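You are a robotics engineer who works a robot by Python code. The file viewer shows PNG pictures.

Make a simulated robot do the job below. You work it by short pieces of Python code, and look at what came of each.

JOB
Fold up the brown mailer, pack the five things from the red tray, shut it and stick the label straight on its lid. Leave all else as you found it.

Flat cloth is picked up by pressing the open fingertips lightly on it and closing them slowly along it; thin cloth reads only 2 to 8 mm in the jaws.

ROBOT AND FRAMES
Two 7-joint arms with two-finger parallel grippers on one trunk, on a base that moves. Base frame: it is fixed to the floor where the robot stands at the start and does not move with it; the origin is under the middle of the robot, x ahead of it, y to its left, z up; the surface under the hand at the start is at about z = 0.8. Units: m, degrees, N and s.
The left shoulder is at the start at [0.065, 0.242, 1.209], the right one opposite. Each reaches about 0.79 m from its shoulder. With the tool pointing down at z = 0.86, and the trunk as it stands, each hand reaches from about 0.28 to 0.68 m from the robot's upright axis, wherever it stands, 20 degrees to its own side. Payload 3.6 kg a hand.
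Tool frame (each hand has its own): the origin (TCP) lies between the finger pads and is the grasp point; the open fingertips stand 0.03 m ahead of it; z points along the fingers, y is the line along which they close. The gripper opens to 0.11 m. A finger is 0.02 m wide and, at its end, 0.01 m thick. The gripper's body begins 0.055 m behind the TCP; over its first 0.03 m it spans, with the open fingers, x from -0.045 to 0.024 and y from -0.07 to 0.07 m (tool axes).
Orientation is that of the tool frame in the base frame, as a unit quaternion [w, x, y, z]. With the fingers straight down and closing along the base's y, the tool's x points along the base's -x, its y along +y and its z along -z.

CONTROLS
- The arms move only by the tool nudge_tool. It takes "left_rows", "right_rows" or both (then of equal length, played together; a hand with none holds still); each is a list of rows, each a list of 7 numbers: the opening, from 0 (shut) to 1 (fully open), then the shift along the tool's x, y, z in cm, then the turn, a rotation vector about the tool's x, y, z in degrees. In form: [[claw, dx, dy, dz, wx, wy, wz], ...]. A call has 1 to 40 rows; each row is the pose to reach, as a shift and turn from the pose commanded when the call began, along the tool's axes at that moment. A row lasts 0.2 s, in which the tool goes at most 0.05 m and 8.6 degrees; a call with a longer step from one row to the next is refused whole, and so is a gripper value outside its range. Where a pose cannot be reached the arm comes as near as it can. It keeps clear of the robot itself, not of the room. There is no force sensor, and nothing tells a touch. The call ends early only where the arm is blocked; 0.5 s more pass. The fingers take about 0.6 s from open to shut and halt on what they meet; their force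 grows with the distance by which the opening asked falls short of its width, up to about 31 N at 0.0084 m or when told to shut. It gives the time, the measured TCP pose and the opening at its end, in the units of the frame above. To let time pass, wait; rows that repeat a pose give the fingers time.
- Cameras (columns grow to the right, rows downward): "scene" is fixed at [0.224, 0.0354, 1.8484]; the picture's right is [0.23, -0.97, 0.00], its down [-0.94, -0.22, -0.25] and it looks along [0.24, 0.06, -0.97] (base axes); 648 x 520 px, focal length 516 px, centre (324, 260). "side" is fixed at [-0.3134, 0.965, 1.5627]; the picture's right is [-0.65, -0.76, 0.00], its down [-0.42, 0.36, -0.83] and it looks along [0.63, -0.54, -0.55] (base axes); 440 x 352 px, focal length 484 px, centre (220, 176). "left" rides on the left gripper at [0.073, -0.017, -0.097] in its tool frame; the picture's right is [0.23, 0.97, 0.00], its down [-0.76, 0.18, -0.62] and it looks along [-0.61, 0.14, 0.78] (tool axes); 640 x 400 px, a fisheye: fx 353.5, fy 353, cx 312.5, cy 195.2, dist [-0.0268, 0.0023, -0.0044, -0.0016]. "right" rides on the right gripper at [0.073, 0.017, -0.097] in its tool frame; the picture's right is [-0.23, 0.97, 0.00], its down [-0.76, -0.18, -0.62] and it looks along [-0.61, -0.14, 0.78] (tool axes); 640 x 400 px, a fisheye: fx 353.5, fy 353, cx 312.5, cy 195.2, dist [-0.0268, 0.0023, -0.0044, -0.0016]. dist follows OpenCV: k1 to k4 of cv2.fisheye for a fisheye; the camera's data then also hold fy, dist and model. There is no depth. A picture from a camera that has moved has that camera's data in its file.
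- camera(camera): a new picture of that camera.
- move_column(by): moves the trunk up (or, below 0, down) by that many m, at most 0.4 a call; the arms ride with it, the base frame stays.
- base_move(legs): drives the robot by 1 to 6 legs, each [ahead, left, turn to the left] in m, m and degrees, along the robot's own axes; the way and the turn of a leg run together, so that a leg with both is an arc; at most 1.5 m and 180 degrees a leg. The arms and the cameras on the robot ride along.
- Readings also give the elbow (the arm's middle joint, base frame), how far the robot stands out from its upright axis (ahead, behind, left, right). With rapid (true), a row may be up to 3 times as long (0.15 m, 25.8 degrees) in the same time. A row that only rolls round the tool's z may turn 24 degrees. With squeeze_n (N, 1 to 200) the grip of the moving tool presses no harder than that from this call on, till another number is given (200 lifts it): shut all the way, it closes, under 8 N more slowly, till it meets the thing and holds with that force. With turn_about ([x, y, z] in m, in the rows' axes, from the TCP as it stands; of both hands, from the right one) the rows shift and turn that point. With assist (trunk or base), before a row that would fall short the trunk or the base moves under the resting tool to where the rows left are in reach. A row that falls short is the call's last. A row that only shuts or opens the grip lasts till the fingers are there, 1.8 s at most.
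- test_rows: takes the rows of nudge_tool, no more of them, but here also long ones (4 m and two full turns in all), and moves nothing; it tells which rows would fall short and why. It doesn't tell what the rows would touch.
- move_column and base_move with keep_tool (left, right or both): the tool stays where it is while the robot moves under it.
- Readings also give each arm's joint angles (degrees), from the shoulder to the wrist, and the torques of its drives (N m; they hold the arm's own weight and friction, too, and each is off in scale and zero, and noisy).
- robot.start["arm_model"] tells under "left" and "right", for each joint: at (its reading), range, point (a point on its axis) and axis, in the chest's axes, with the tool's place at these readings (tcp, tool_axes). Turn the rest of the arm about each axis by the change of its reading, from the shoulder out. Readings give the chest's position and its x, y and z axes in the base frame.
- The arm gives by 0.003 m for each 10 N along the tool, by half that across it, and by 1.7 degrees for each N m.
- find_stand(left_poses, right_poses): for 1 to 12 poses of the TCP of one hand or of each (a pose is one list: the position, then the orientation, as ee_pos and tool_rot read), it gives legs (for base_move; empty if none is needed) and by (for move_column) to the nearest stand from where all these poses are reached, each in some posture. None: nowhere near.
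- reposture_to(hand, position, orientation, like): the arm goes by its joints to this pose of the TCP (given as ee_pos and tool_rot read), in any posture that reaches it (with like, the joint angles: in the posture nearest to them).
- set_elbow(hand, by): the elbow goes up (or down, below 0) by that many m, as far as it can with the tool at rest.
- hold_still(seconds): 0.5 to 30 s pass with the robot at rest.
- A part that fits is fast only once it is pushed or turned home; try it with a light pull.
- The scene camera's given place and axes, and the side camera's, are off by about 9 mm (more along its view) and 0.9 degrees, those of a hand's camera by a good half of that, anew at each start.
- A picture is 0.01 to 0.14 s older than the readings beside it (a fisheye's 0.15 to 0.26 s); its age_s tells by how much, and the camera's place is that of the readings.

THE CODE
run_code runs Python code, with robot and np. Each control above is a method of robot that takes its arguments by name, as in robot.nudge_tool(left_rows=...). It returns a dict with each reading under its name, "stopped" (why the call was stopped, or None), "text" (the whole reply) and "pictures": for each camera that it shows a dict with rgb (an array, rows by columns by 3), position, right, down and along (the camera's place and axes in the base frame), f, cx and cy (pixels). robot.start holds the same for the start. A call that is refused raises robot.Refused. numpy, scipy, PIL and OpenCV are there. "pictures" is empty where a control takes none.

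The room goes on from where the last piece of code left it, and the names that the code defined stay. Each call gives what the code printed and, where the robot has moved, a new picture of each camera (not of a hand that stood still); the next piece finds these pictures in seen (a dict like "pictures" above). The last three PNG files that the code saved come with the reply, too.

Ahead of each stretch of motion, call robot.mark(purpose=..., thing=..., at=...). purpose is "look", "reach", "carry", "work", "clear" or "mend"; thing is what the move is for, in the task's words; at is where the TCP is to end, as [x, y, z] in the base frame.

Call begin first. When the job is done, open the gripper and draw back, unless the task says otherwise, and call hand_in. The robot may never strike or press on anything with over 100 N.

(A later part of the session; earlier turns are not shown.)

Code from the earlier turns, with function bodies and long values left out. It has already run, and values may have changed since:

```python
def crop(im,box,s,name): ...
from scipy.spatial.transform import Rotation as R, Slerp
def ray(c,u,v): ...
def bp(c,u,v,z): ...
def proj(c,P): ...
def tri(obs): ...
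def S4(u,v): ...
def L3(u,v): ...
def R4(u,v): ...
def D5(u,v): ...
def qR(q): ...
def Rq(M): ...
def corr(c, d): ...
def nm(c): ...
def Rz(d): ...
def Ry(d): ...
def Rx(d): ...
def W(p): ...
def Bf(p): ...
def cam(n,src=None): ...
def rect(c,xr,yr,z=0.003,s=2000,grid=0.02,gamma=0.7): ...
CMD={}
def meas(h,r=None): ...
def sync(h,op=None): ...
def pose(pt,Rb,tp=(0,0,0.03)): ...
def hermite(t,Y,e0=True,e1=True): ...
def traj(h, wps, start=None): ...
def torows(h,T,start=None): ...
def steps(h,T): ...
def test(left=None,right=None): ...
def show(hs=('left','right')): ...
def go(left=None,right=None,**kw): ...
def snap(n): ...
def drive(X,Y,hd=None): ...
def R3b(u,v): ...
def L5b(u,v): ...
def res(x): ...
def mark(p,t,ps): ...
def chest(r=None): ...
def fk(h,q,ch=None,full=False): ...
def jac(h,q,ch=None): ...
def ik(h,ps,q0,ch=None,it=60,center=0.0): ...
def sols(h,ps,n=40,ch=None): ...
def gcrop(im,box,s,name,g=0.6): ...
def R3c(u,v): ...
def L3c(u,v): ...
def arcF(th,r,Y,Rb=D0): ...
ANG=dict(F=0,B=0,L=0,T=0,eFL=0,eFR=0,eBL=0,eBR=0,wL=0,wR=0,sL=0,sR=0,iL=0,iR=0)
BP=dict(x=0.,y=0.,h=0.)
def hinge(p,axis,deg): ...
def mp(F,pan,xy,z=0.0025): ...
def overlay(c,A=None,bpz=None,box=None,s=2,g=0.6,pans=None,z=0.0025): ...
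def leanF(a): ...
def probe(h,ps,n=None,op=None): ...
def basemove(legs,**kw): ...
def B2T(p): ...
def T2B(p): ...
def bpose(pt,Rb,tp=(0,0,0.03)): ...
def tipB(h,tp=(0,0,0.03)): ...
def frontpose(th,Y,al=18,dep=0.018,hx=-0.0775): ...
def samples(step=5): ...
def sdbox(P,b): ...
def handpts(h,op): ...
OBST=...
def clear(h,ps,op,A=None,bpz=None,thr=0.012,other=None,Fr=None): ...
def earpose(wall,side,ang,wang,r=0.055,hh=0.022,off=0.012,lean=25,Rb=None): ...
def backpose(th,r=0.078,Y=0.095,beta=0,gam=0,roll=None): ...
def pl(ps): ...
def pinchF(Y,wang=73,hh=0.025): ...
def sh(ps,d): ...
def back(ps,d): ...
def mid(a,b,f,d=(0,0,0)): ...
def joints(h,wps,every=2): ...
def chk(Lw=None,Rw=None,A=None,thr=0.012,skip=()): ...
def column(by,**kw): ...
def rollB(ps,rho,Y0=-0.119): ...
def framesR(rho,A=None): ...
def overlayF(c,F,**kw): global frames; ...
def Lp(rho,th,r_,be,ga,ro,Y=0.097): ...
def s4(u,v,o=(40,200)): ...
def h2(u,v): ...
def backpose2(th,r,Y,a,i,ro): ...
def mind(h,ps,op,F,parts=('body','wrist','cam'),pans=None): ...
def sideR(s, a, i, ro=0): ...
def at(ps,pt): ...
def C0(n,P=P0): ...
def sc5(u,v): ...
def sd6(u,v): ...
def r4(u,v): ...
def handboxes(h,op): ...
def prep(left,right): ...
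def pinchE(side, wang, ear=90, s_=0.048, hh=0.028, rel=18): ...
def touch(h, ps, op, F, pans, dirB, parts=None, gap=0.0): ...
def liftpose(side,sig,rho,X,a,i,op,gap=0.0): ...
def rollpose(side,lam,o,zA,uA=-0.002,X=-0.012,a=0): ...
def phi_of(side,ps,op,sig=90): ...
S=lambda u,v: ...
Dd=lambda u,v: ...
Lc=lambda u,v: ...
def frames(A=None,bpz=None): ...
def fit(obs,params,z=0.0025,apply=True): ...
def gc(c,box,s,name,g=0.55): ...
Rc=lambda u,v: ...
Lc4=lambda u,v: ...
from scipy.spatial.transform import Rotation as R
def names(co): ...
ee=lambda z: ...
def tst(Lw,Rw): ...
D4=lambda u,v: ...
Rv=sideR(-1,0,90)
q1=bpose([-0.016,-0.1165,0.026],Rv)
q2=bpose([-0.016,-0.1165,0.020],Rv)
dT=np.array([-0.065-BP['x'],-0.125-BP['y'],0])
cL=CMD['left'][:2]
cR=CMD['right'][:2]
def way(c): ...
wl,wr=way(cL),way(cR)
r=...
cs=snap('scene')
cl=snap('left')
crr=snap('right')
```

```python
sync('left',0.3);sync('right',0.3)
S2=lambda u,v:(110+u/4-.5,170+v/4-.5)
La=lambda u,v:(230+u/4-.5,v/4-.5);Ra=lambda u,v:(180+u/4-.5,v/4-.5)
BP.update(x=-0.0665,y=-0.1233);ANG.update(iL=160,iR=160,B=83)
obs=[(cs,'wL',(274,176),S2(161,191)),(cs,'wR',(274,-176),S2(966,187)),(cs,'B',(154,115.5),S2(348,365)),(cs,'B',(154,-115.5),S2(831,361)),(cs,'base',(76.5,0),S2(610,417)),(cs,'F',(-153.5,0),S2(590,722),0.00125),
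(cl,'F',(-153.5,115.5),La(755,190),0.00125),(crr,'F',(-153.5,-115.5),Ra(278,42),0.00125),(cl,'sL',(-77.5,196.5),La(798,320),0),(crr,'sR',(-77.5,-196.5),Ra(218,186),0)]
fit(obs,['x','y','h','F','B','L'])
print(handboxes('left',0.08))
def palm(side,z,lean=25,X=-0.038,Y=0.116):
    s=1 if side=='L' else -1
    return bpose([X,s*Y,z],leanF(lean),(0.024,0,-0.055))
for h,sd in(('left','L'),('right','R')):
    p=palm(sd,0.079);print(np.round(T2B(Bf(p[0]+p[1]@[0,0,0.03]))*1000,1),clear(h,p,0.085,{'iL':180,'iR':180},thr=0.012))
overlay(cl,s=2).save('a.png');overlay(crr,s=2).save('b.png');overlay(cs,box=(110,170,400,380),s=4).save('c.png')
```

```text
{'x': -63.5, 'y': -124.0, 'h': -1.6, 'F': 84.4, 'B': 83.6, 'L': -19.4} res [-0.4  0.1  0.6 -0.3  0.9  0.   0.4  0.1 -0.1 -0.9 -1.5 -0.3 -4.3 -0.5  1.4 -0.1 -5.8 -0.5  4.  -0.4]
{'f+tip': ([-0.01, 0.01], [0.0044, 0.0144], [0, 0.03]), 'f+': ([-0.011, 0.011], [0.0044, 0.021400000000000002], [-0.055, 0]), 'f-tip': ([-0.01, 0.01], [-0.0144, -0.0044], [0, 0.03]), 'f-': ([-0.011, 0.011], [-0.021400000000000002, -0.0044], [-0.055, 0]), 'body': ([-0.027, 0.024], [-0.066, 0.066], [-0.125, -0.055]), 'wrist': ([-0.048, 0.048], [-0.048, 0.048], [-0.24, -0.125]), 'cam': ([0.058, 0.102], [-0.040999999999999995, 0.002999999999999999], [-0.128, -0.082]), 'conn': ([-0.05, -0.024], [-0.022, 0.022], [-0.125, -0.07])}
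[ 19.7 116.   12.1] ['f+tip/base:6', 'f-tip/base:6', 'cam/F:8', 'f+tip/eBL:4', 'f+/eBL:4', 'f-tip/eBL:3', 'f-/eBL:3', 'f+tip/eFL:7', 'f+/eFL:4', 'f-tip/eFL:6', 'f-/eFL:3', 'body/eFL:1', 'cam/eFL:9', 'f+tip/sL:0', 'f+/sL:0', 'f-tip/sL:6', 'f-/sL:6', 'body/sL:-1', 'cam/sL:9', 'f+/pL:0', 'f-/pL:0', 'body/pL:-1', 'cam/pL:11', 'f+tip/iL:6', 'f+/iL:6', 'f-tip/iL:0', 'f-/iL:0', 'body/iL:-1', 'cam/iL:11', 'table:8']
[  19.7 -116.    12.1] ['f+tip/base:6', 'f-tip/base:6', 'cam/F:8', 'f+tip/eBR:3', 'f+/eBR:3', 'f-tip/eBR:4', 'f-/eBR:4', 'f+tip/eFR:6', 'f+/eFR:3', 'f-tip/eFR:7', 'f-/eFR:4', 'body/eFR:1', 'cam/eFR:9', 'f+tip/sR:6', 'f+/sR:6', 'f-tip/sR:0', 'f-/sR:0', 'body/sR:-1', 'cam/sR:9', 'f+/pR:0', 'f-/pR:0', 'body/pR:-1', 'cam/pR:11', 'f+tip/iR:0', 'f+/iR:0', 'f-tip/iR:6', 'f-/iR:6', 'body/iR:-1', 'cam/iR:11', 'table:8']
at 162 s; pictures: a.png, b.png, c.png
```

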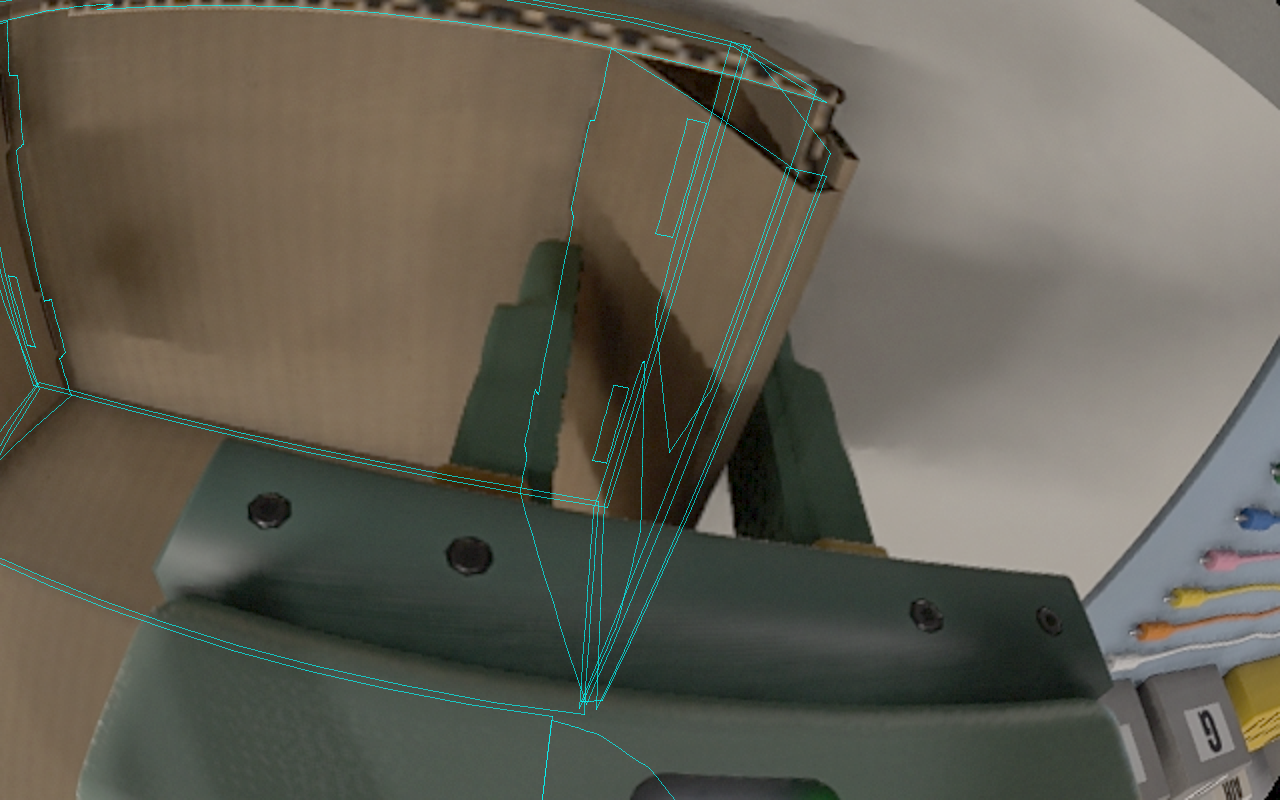

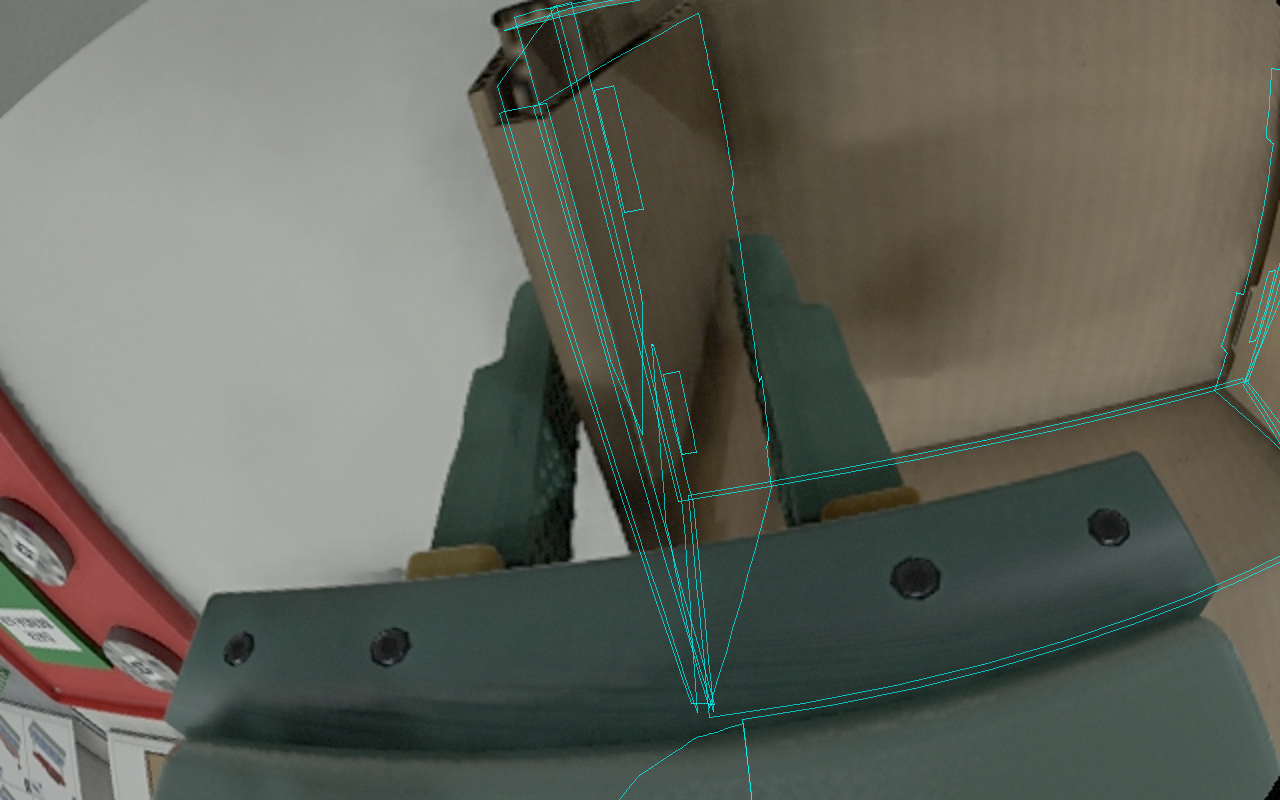

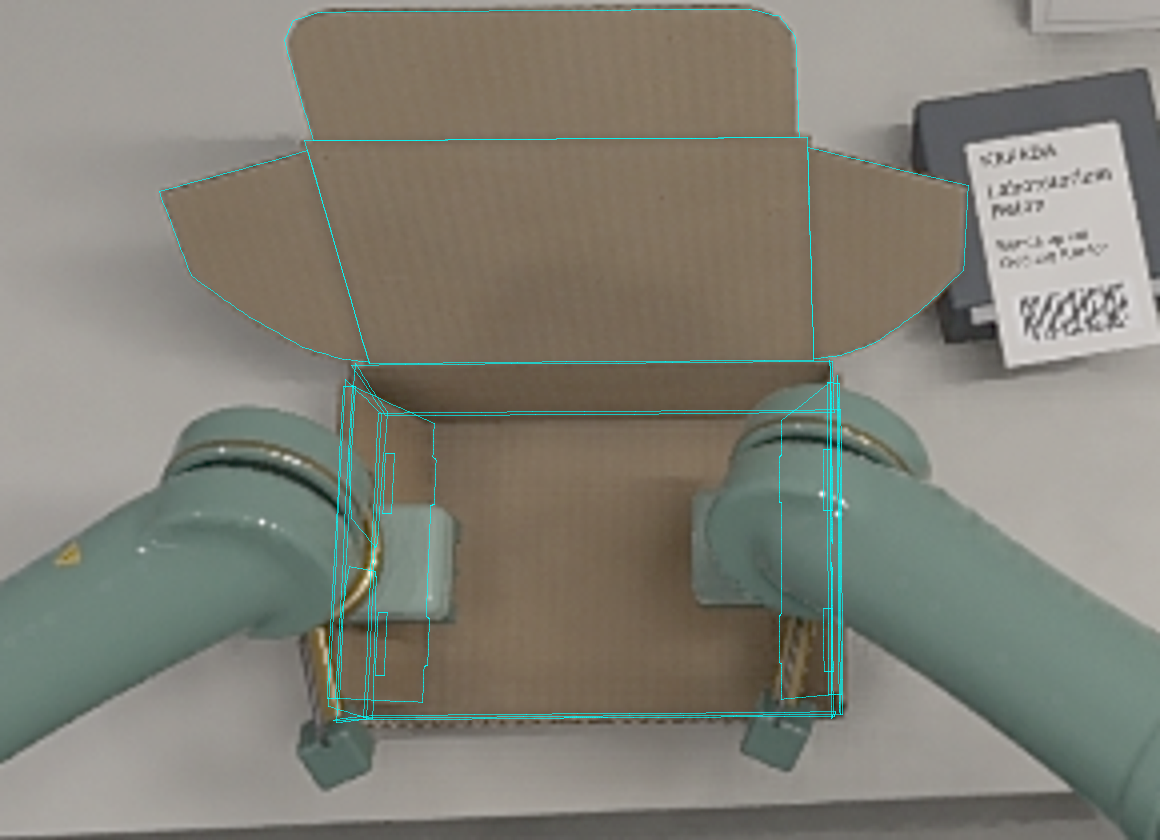

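```python
BP.update(x=-0.0645,y=-0.1238,h=-1.5)
XP=-0.055
pl=palm('L',0.0845,X=XP,Y=0.1145);pr=palm('R',0.0845,X=XP,Y=0.1145)
def tipmid(h,ps,f):
    a=CMD[h][:2];M=Slerp([0,1],R.from_matrix([a[1],ps[1]]))(f).as_matrix();t=(1-f)*(a[0]+a[1]@[0,0,.03])+f*(ps[0]+ps[1]@[0,0,.03]);return t-M@[0,0,.03],M
Lw=[(3,tipmid('left',pl,0.55),0.023/0.11),(3,pl,0.014/0.11)];Rw=[(3,tipmid('right',pr,0.55),0.023/0.11),(3,pr,0.014/0.11)]
print(tst(Lw,Rw))
mark('mend','tabs of both inner walls of the mailer',pr)
r=go(Lw,Rw)
cs=snap('scene');cl=snap('left');crr=snap('right');cd=snap('side')
A={'iL':175,'iR':175}
overlay(cl,A,s=2).save('a.png');overlay(crr,A,s=2).save('b.png');overlay(cd,A,box=(180,70,380,270),s=5).save('c.png')
```

```text
(6, 'every row is in reach')
left tip(box mm) [-59.6  -9.   17.9] meas-cmd [-0.8  0.4  0.3] rot [ 0.3  0.1 -0.1] open 0.014 q [67.9, 7.7, -82.3, 82.7, 66.0, -98.2, 103.3] tq [15.94, -2.0, 5.55, 2.34, -0.36, -0.43, -0.01] elbow [-0.259  0.261  0.235]
right tip(box mm) [ -65.  -239.6   19.7] meas-cmd [-0.2 -1.3  2.1] rot [-0.2 -0.3 -0.1] open 0.0143 q [92.9, 46.7, -116.0, 105.1, 66.5, -63.7, 96.3] tq [13.66, -0.48, 6.49, -1.14, -0.53, -0.26, -0.15] elbow [-0.302 -0.442  0.358]
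at 163 s; pictures: scene, right, left, side, a.png, b.png, c.png
```

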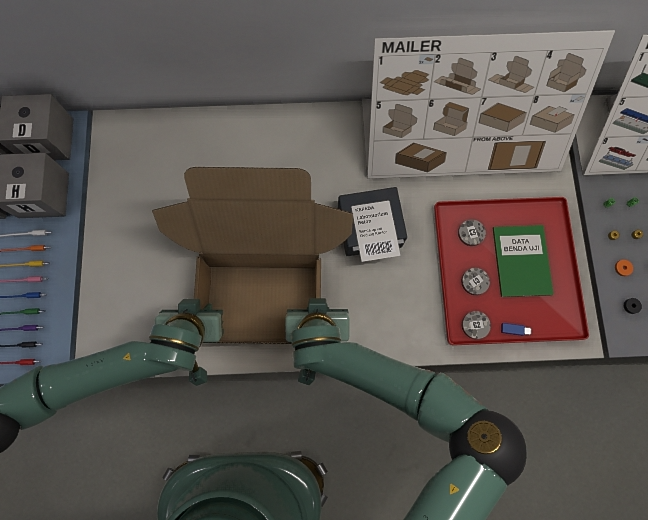

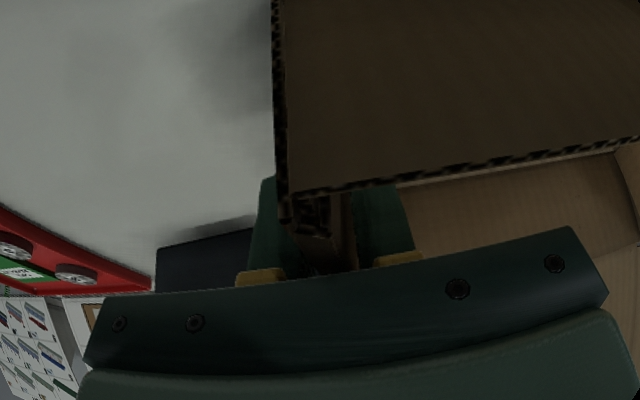

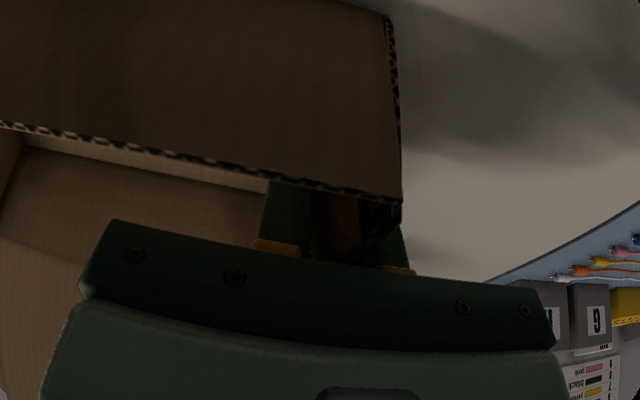

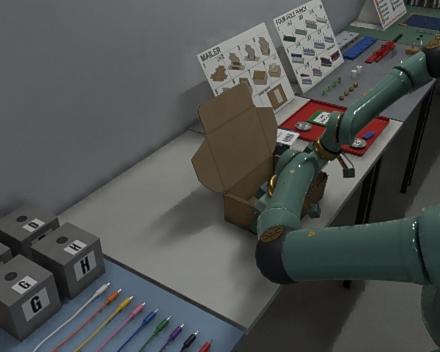

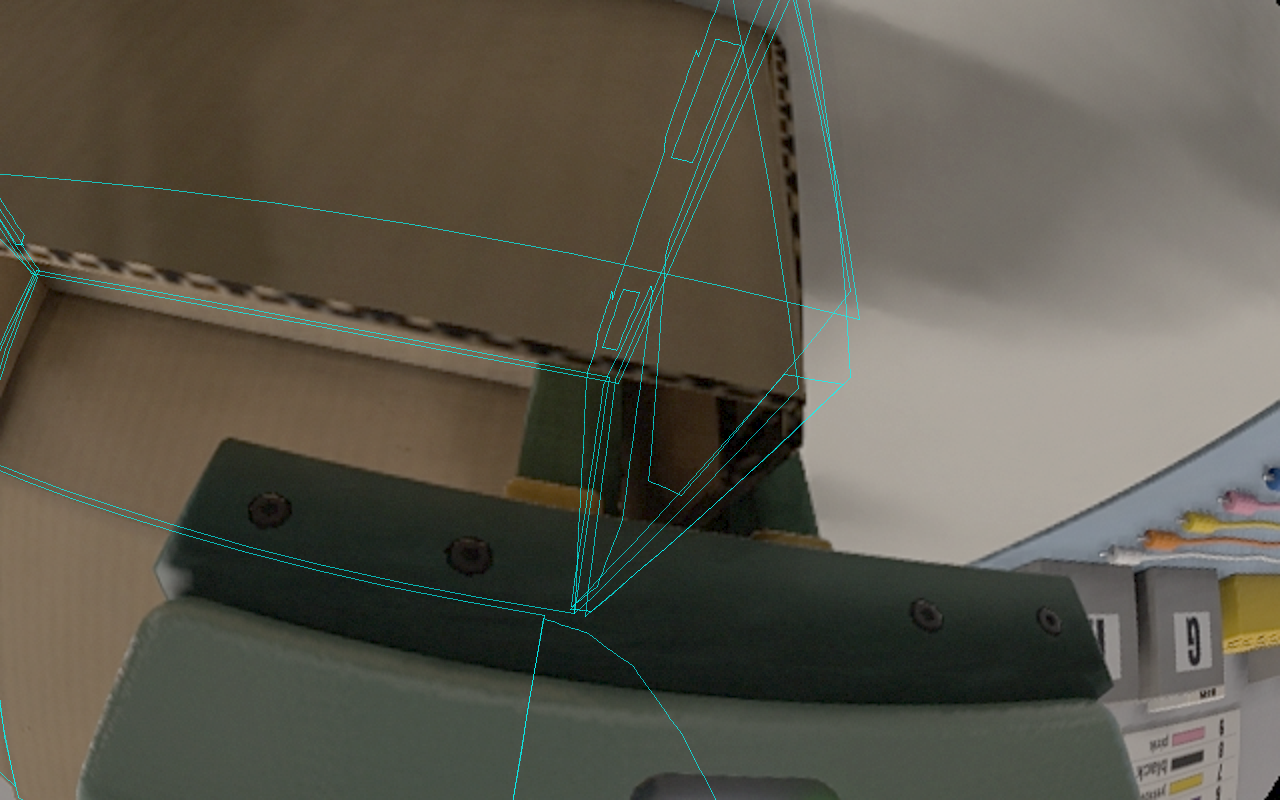

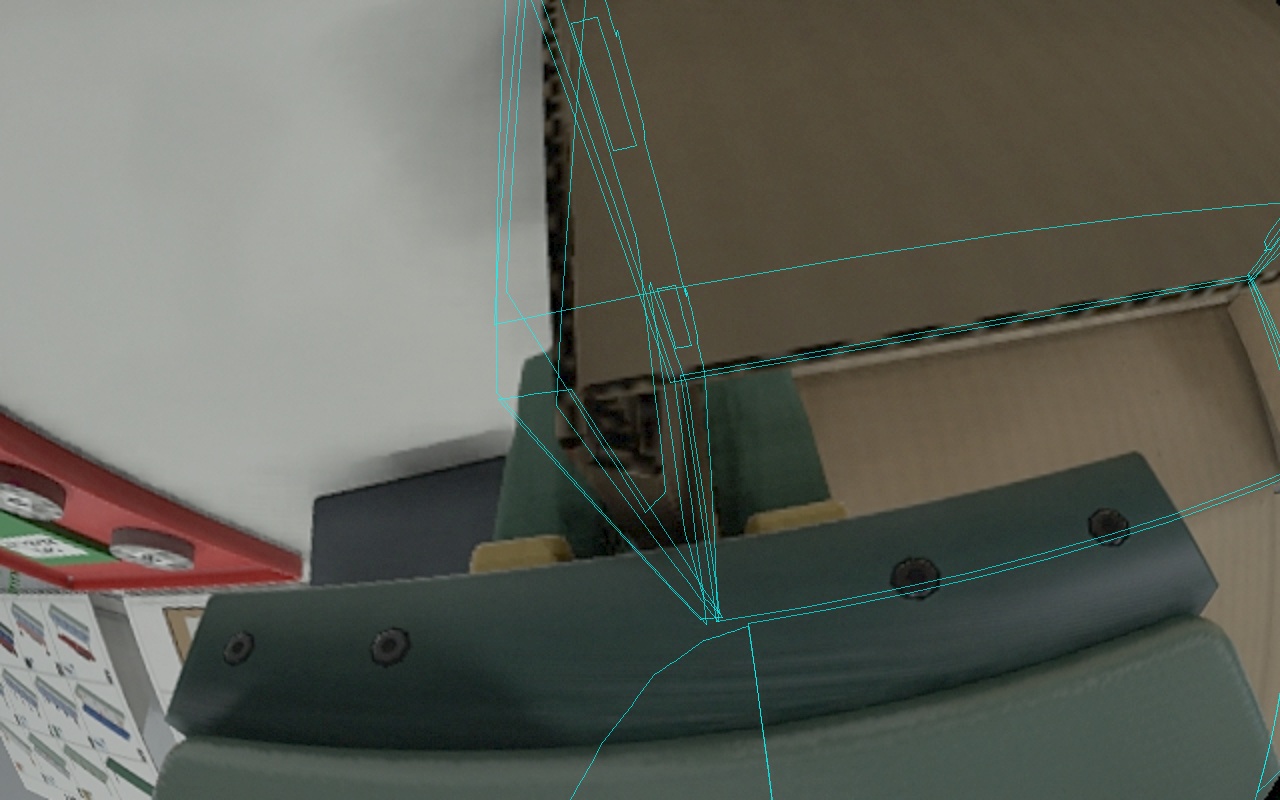

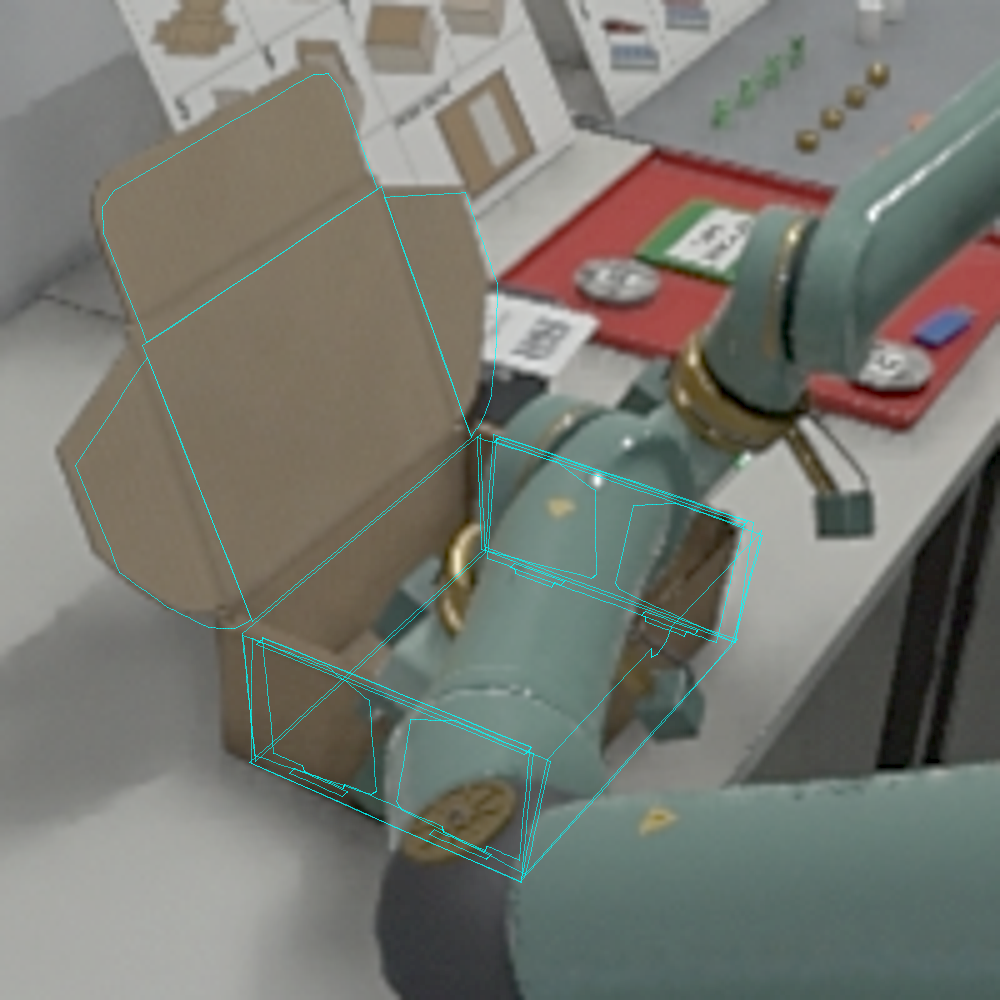

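```python
D5=lambda u,v:(180+u/5-.5,70+v/5-.5)
BP['x']=-0.048
obs=[(cs,'wL',(274,176),(152.5,209.5)),(cs,'wR',(274,-176),(352.5,213)),(cd,'wL',(274,176),D5(55,450)),(cd,'sL',(77.5,119),D5(222,745),0),
(cl,'F',(-153.5,115.5),Rc(783,402),0.00125),(crr,'F',(-153.5,-115.5),Rc(582,388),0.00125),(cl,'F',(-77.5,115.5),Rc(770,33),0),(cl,'sL',(-77.5,196.5),Rc(803,440),0),(crr,'sR',(-77.5,-196.5),Rc(558,440),0),(cl,'base',(76.5,-111),Rc(50,290)),(crr,'base',(76.5,111),Rc(1228,303))]
fit(obs,['x','y','h','F','L'])
A={'iL':175,'iR':175}
overlay(cl,A,s=2,g=0.45).save('a.png');overlay(crr,A,s=2,g=0.45).save('b.png');overlay(cs,A,box=(110,160,400,380),s=4).save('c.png')
for h in('left','right'):
    m=meas(h);print(h,'palm edge',np.round(T2B(Bf(m[0]+m[1]@[0.024,0,-0.055]))*1000,1),'tip',np.round(T2B(Bf(m[0]+m[1]@[0,0,0.03]))*1000,1))
```

```text
{'x': -49.6, 'y': -123.8, 'h': -3.2, 'F': 85.2, 'L': -16.9} res [-1.  -0.4  1.   0.3 -0.2 -0.3 -0.3  1.1  8.7  6.7 -0.2  0.  -1.  -0.7  5.1 10.2 -5.5  3.2  0.8 -0.2 -3.2  0.4]
left palm edge [-74.  112.1  84.9] tip [-16.5 114.   17.9]
right palm edge [ -67.  -117.8   86.2] tip [  -8.9 -116.4   19.7]
at 163 s; pictures: a.png, b.png, c.png
```

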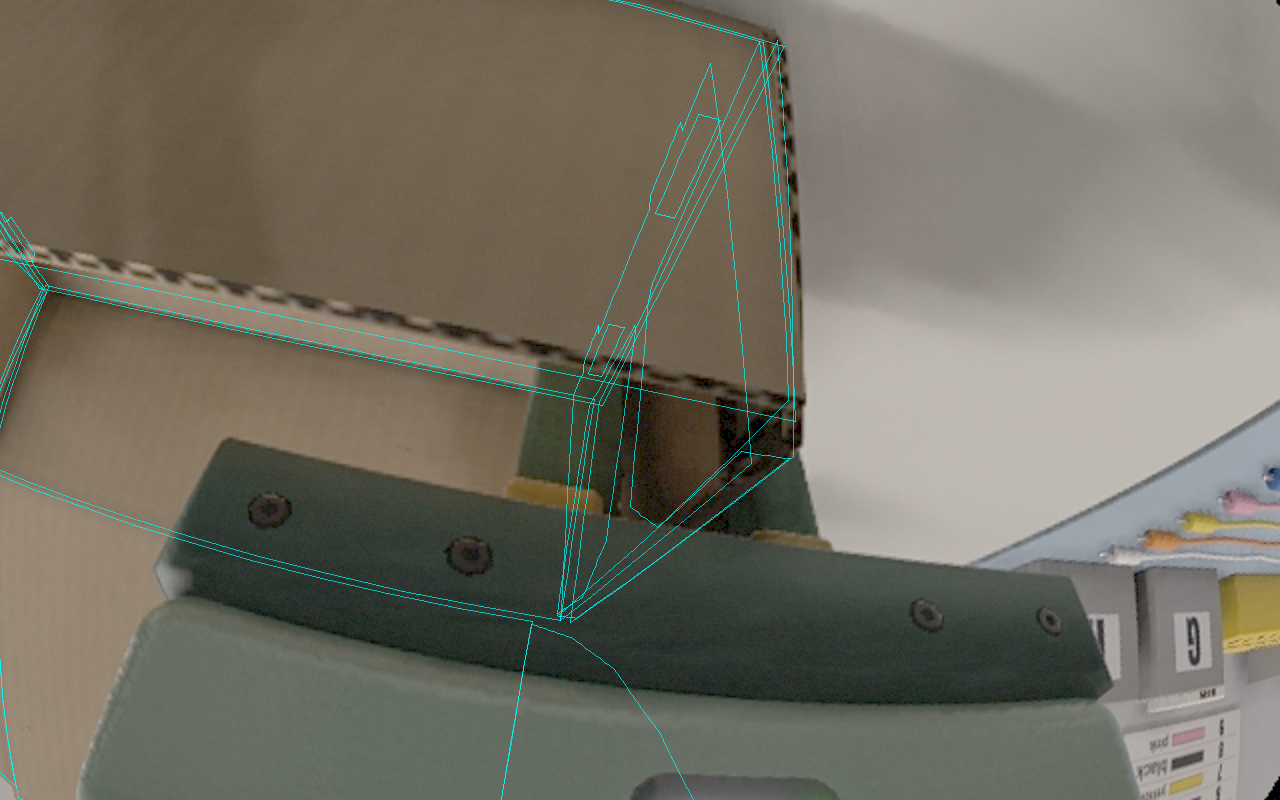

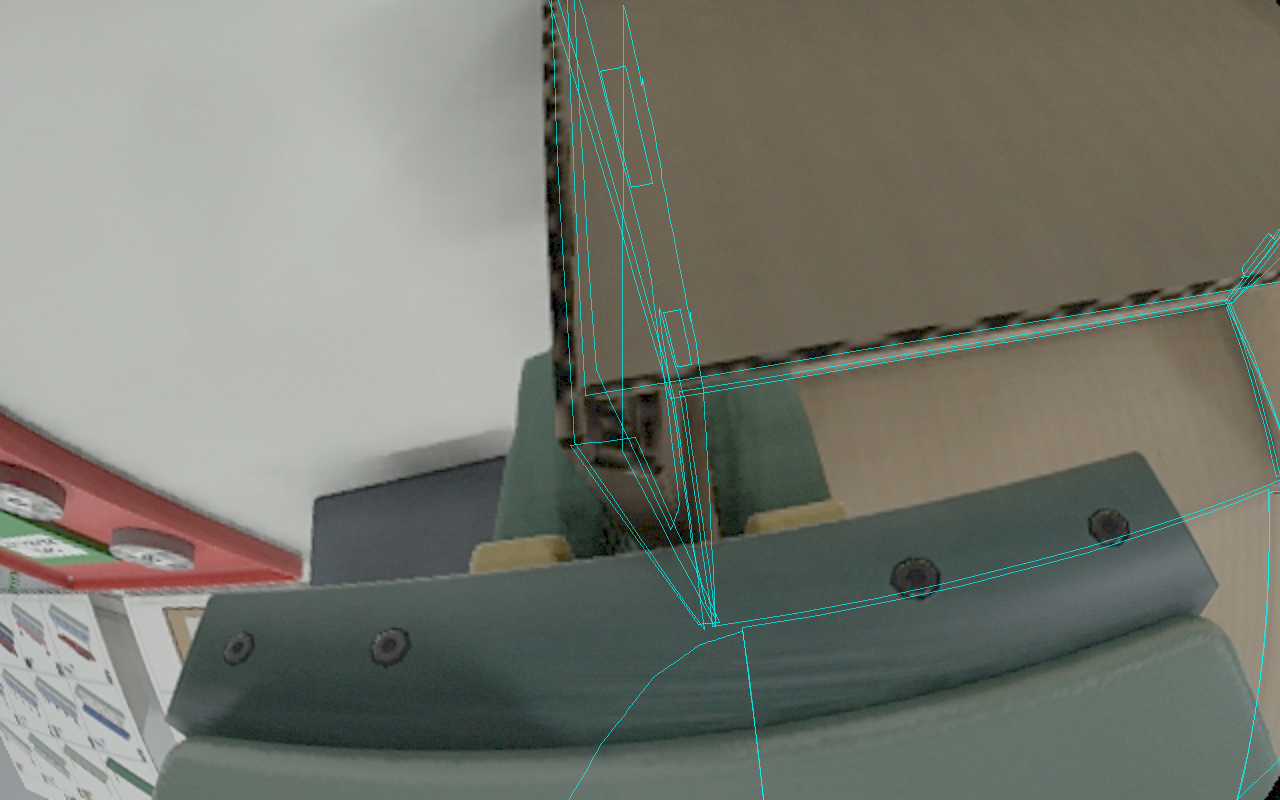

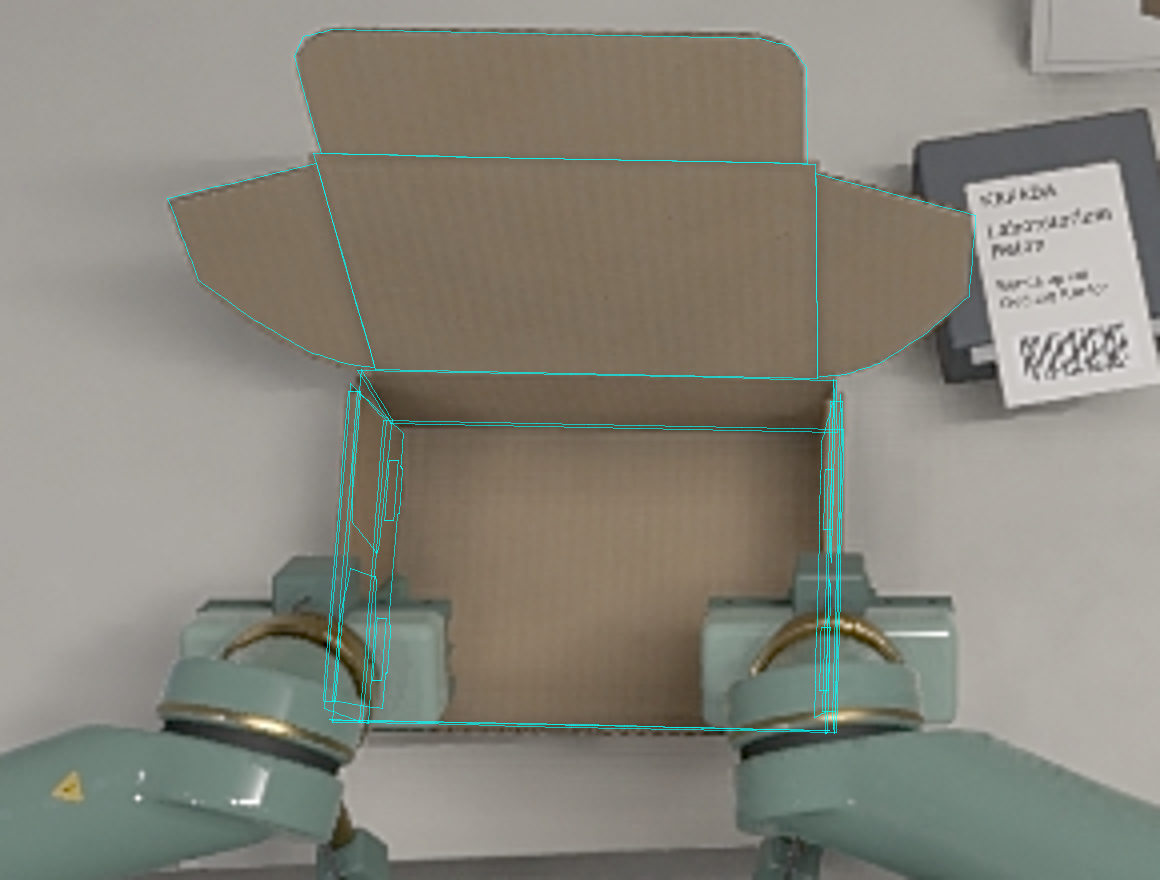

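```python
ycorr=0.0
prs=lambda z:palm('R',z,X=-0.066,Y=0.1155)
pls=lambda z,X:palm('L',z,X=X,Y=0.1155)
l0=CMD['left'][:2]
Rw=[(2,prs(0.083),0.007/0.11),(3,prs(0.072),0.007/0.11),(2,prs(0.0675),0.0),(9,prs(0.0675),0.0)]
Lw=[(6,l0,0.014/0.11),(3,pls(0.085,-0.052),0.014/0.11),(2,pls(0.083,-0.052),0.007/0.11),(3,pls(0.072,-0.052),0.007/0.11),(2,pls(0.0675,-0.052),0.0)]
print(tst(Lw,Rw))
mark('work','tabs of both inner walls of the mailer',Rw[-1][1])
r=go(Lw,Rw)
cs=snap('scene');cl=snap('left');crr=snap('right');cd=snap('side')
for h in('left','right'):
    m=meas(h);print(h,'palm edge',np.round(T2B(Bf(m[0]+m[1]@[0.024,0,-0.055]))*1000,1),'tip',np.round(T2B(Bf(m[0]+m[1]@[0,0,0.03]))*1000,1))
gc(cl,(280,130,460,280),6,'a.png',0.4);gc(crr,(230,140,410,290),6,'b.png',0.4);overlay(cs,box=(110,160,400,380),s=4).save('c.png')
```

```text
(16, 'every row is in reach')
left tip(box mm) [-38.4  -9.9  14.1] meas-cmd [-1.  -1.1 13.5] rot [0.  0.  0.1] open 0.009 q [68.3, 6.1, -81.2, 75.9, 64.8, -92.9, 95.7] tq [4.03, 0.64, -0.42, -1.09, 0.77, 0.14, -0.09] elbow [-0.26   0.251  0.239]
right tip(box mm) [ -64.3 -238.    14.6] meas-cmd [ 0.1  0.6 14. ] rot [-0.3 -0.4  0.2] open 0.009 q [91.7, 45.8, -115.6, 103.6, 66.2, -63.9, 97.5] tq [1.61, -2.93, -1.93, -0.15, 1.76, 0.95, -0.3] elbow [-0.301 -0.443  0.351]
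left palm edge [-52.9 114.2  81. ] tip [  4.8 114.3  14.1]
right palm edge [ -66.4 -114.8   81.1] tip [  -8.3 -114.9   14.6]
at 167 s; pictures: scene, right, left, side, a.png, b.png, c.png
```

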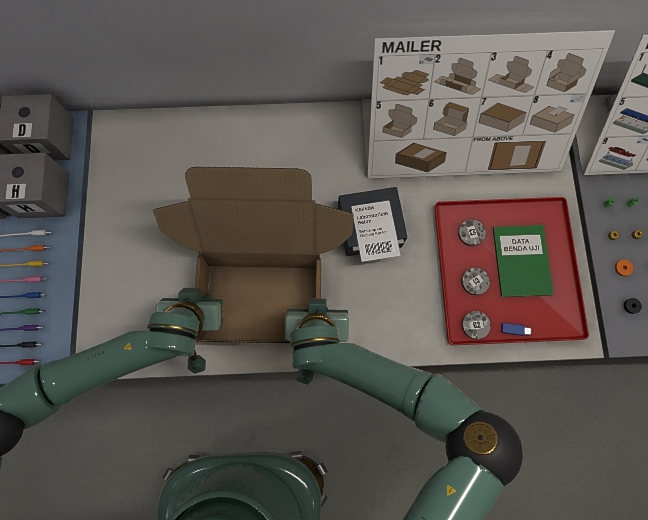

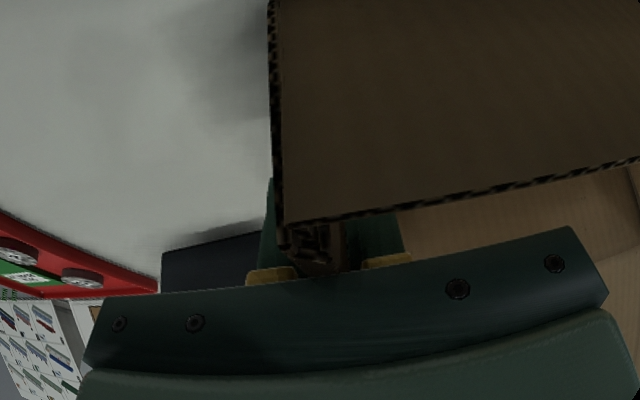

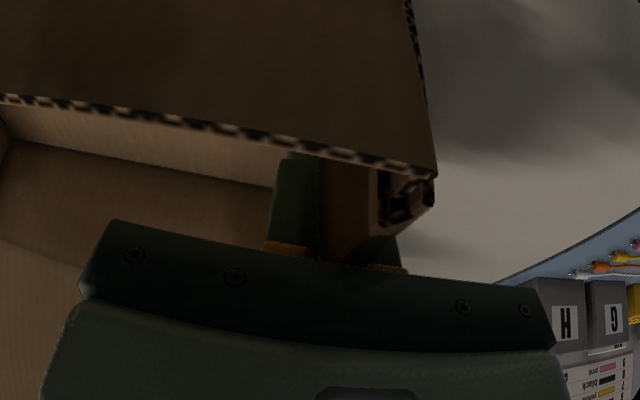

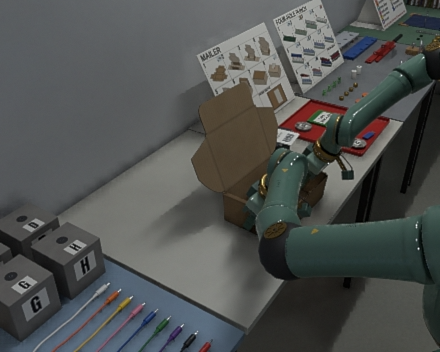

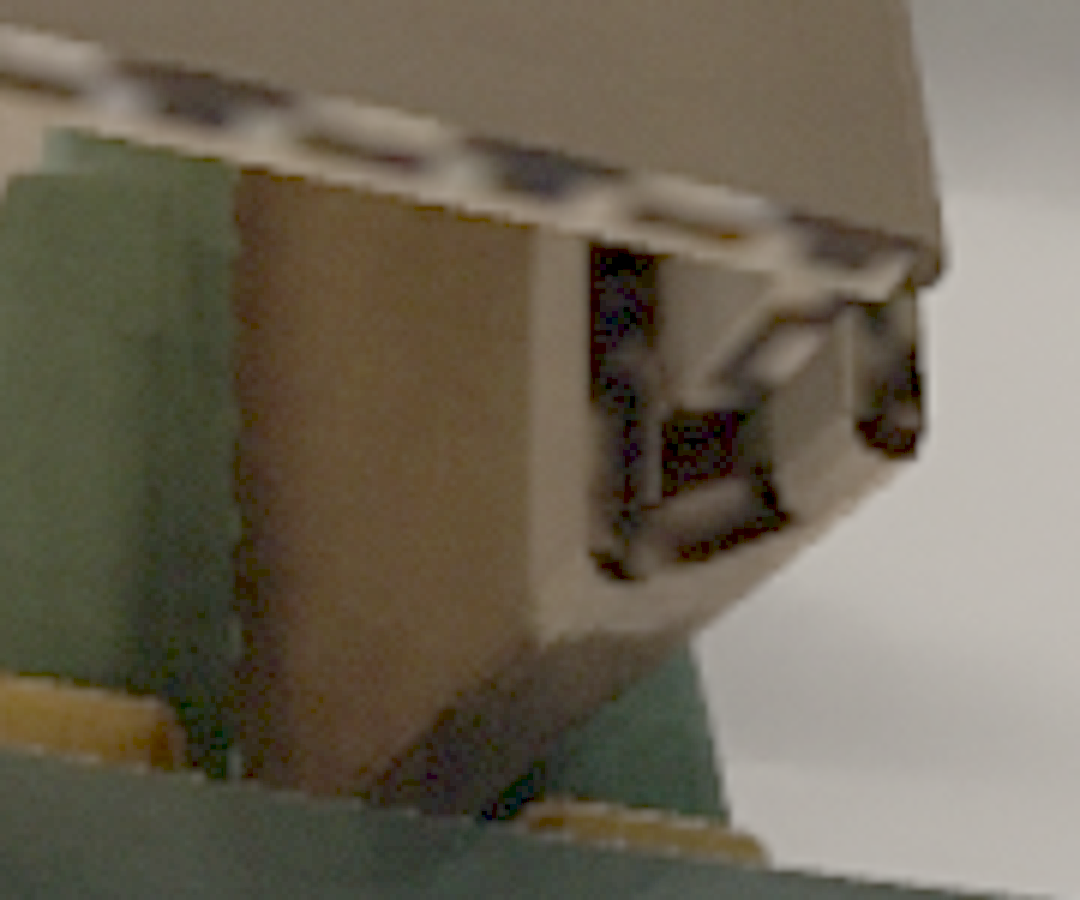

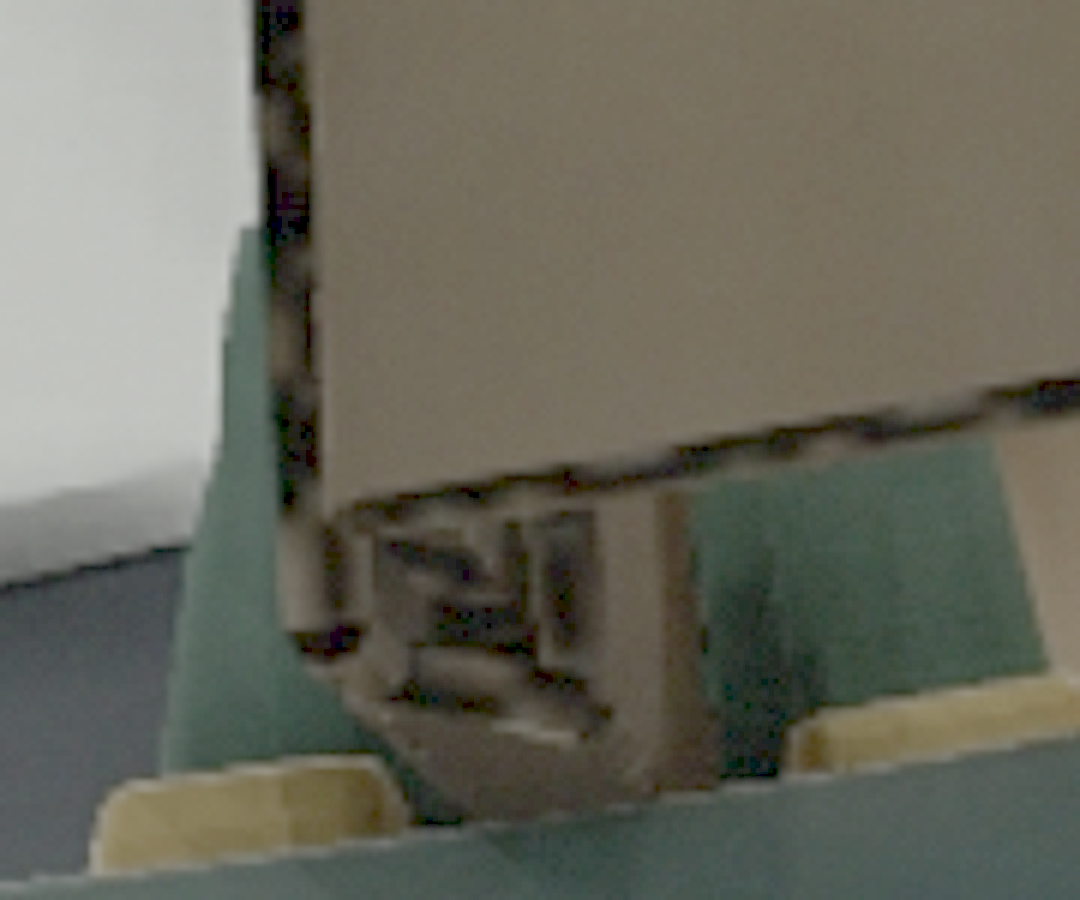

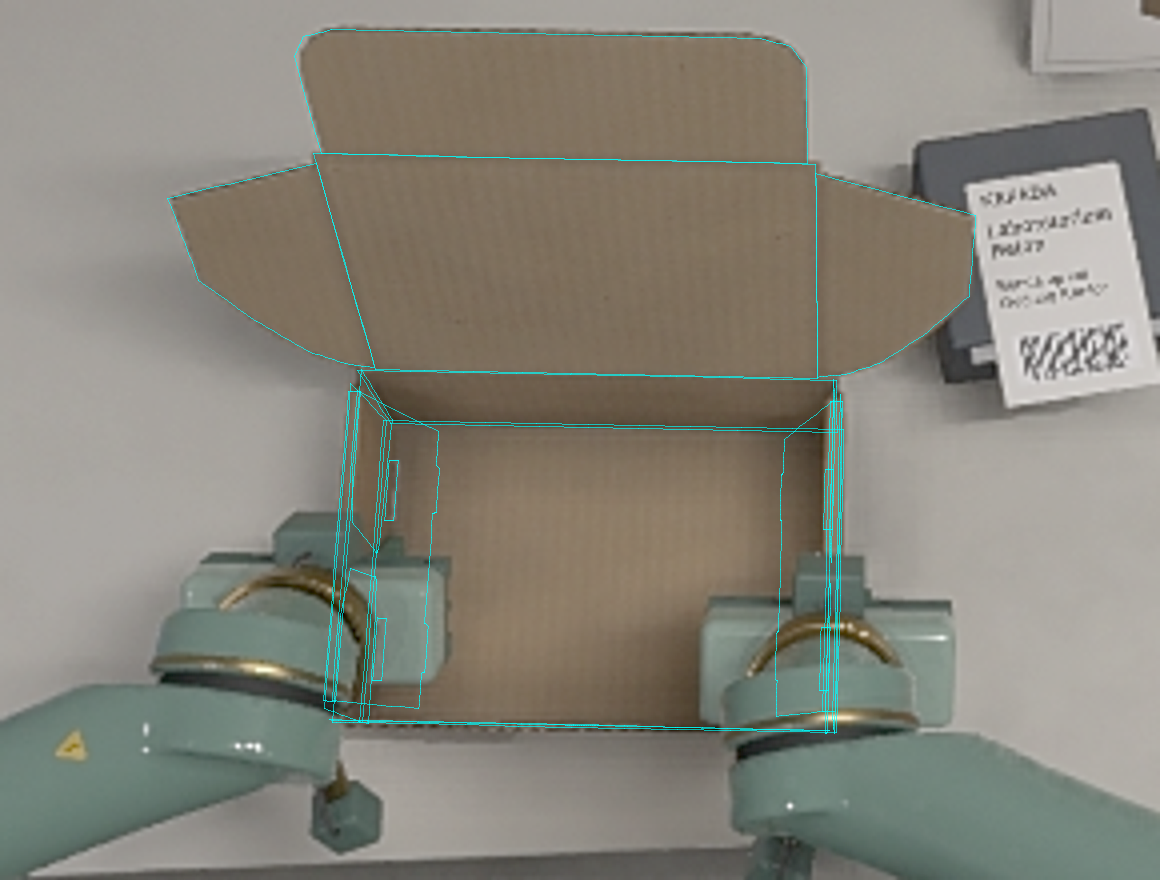

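```python
def onX(c,u,v,X):
    a=T2B(Bf(bp(c,u,v,0.85)));o=T2B(Bf(c['position']));t=(X-o[0])/(a[0]-o[0]);return np.round((o+t*(a-o))*1000,1)
L6=lambda u,v:(280+u/6-.5,130+v/6-.5);R6=lambda u,v:(230+u/6-.5,140+v/6-.5)
print('cam',np.round(T2B(Bf(cl['position']))*1000,1))
for n,uv,X in [('outer top in',(858,430),-77.5),('outer top out',(915,455),-77.5),('spine out under',(760,475),-74),('spine out top',(790,515),-74),('spine in under',(635,515),-74),('spine in top',(650,565),-74),('inner top in',(590,555),-74),('inner top ',(630,580),-74),('inner edge in',(590,250),-73.5),('inner edge out',(655,255),-73.5),('F corner',(940,265),-84),('F top',(0,60),-84)]:
    print(n,onX(cl,*L6(*uv),X/1000))
for n,uv,X in [('outer top out',(295,640),-77.5),('outer top in',(360,640),-77.5),('spine out under',(410,648),-74),('spine out top',(385,700),-74),('spine in under',(545,680),-74),('spine in top',(545,730),-74),('inner top in',(610,715),-74),('F corner',(335,520),-84),('F top',(1080,390),-84)]:
    print(n,onX(crr,*R6(*uv),X/1000))
gc(cs,(185,245,335,350),8,'a.png');gc(cl,(0,60,460,280),3,'b.png',0.4);gc(cd,(200,140,340,260),8,'c.png')
```

```text
cam [-121.5   92.5  104.9]
outer top in [-77.5 116.8  79.7]
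outer top out [-77.5 118.5  80.1]
spine out under [-74.  115.5  79.8]
spine out top [-74.  116.5  80.8]
spine in under [-74.  111.8  81.7]
spine in top [-74.  112.3  83. ]
inner top in [-74.  110.6  83. ]
inner top  [-74.  111.7  83.5]
inner edge in [-73.5 110.5  73.5]
inner edge out [-73.5 112.5  73.2]
F corner [-84.  115.7  78.6]
F top [-84.   93.2  78.7]
outer top out [ -77.5 -118.4   79.1]
outer top in [ -77.5 -116.5   79.4]
spine out under [ -74.  -115.9   78.7]
spine out top [ -74.  -116.7   80.2]
spine in under [ -74.  -112.    80.3]
spine in top [ -74.  -112.2   81.8]
inner top in [ -74.  -110.3   81.6]
F corner [ -84.  -115.3   78.4]
F top [-84.  -96.7  78.3]
at 167 s; pictures: a.png, b.png, c.png
```

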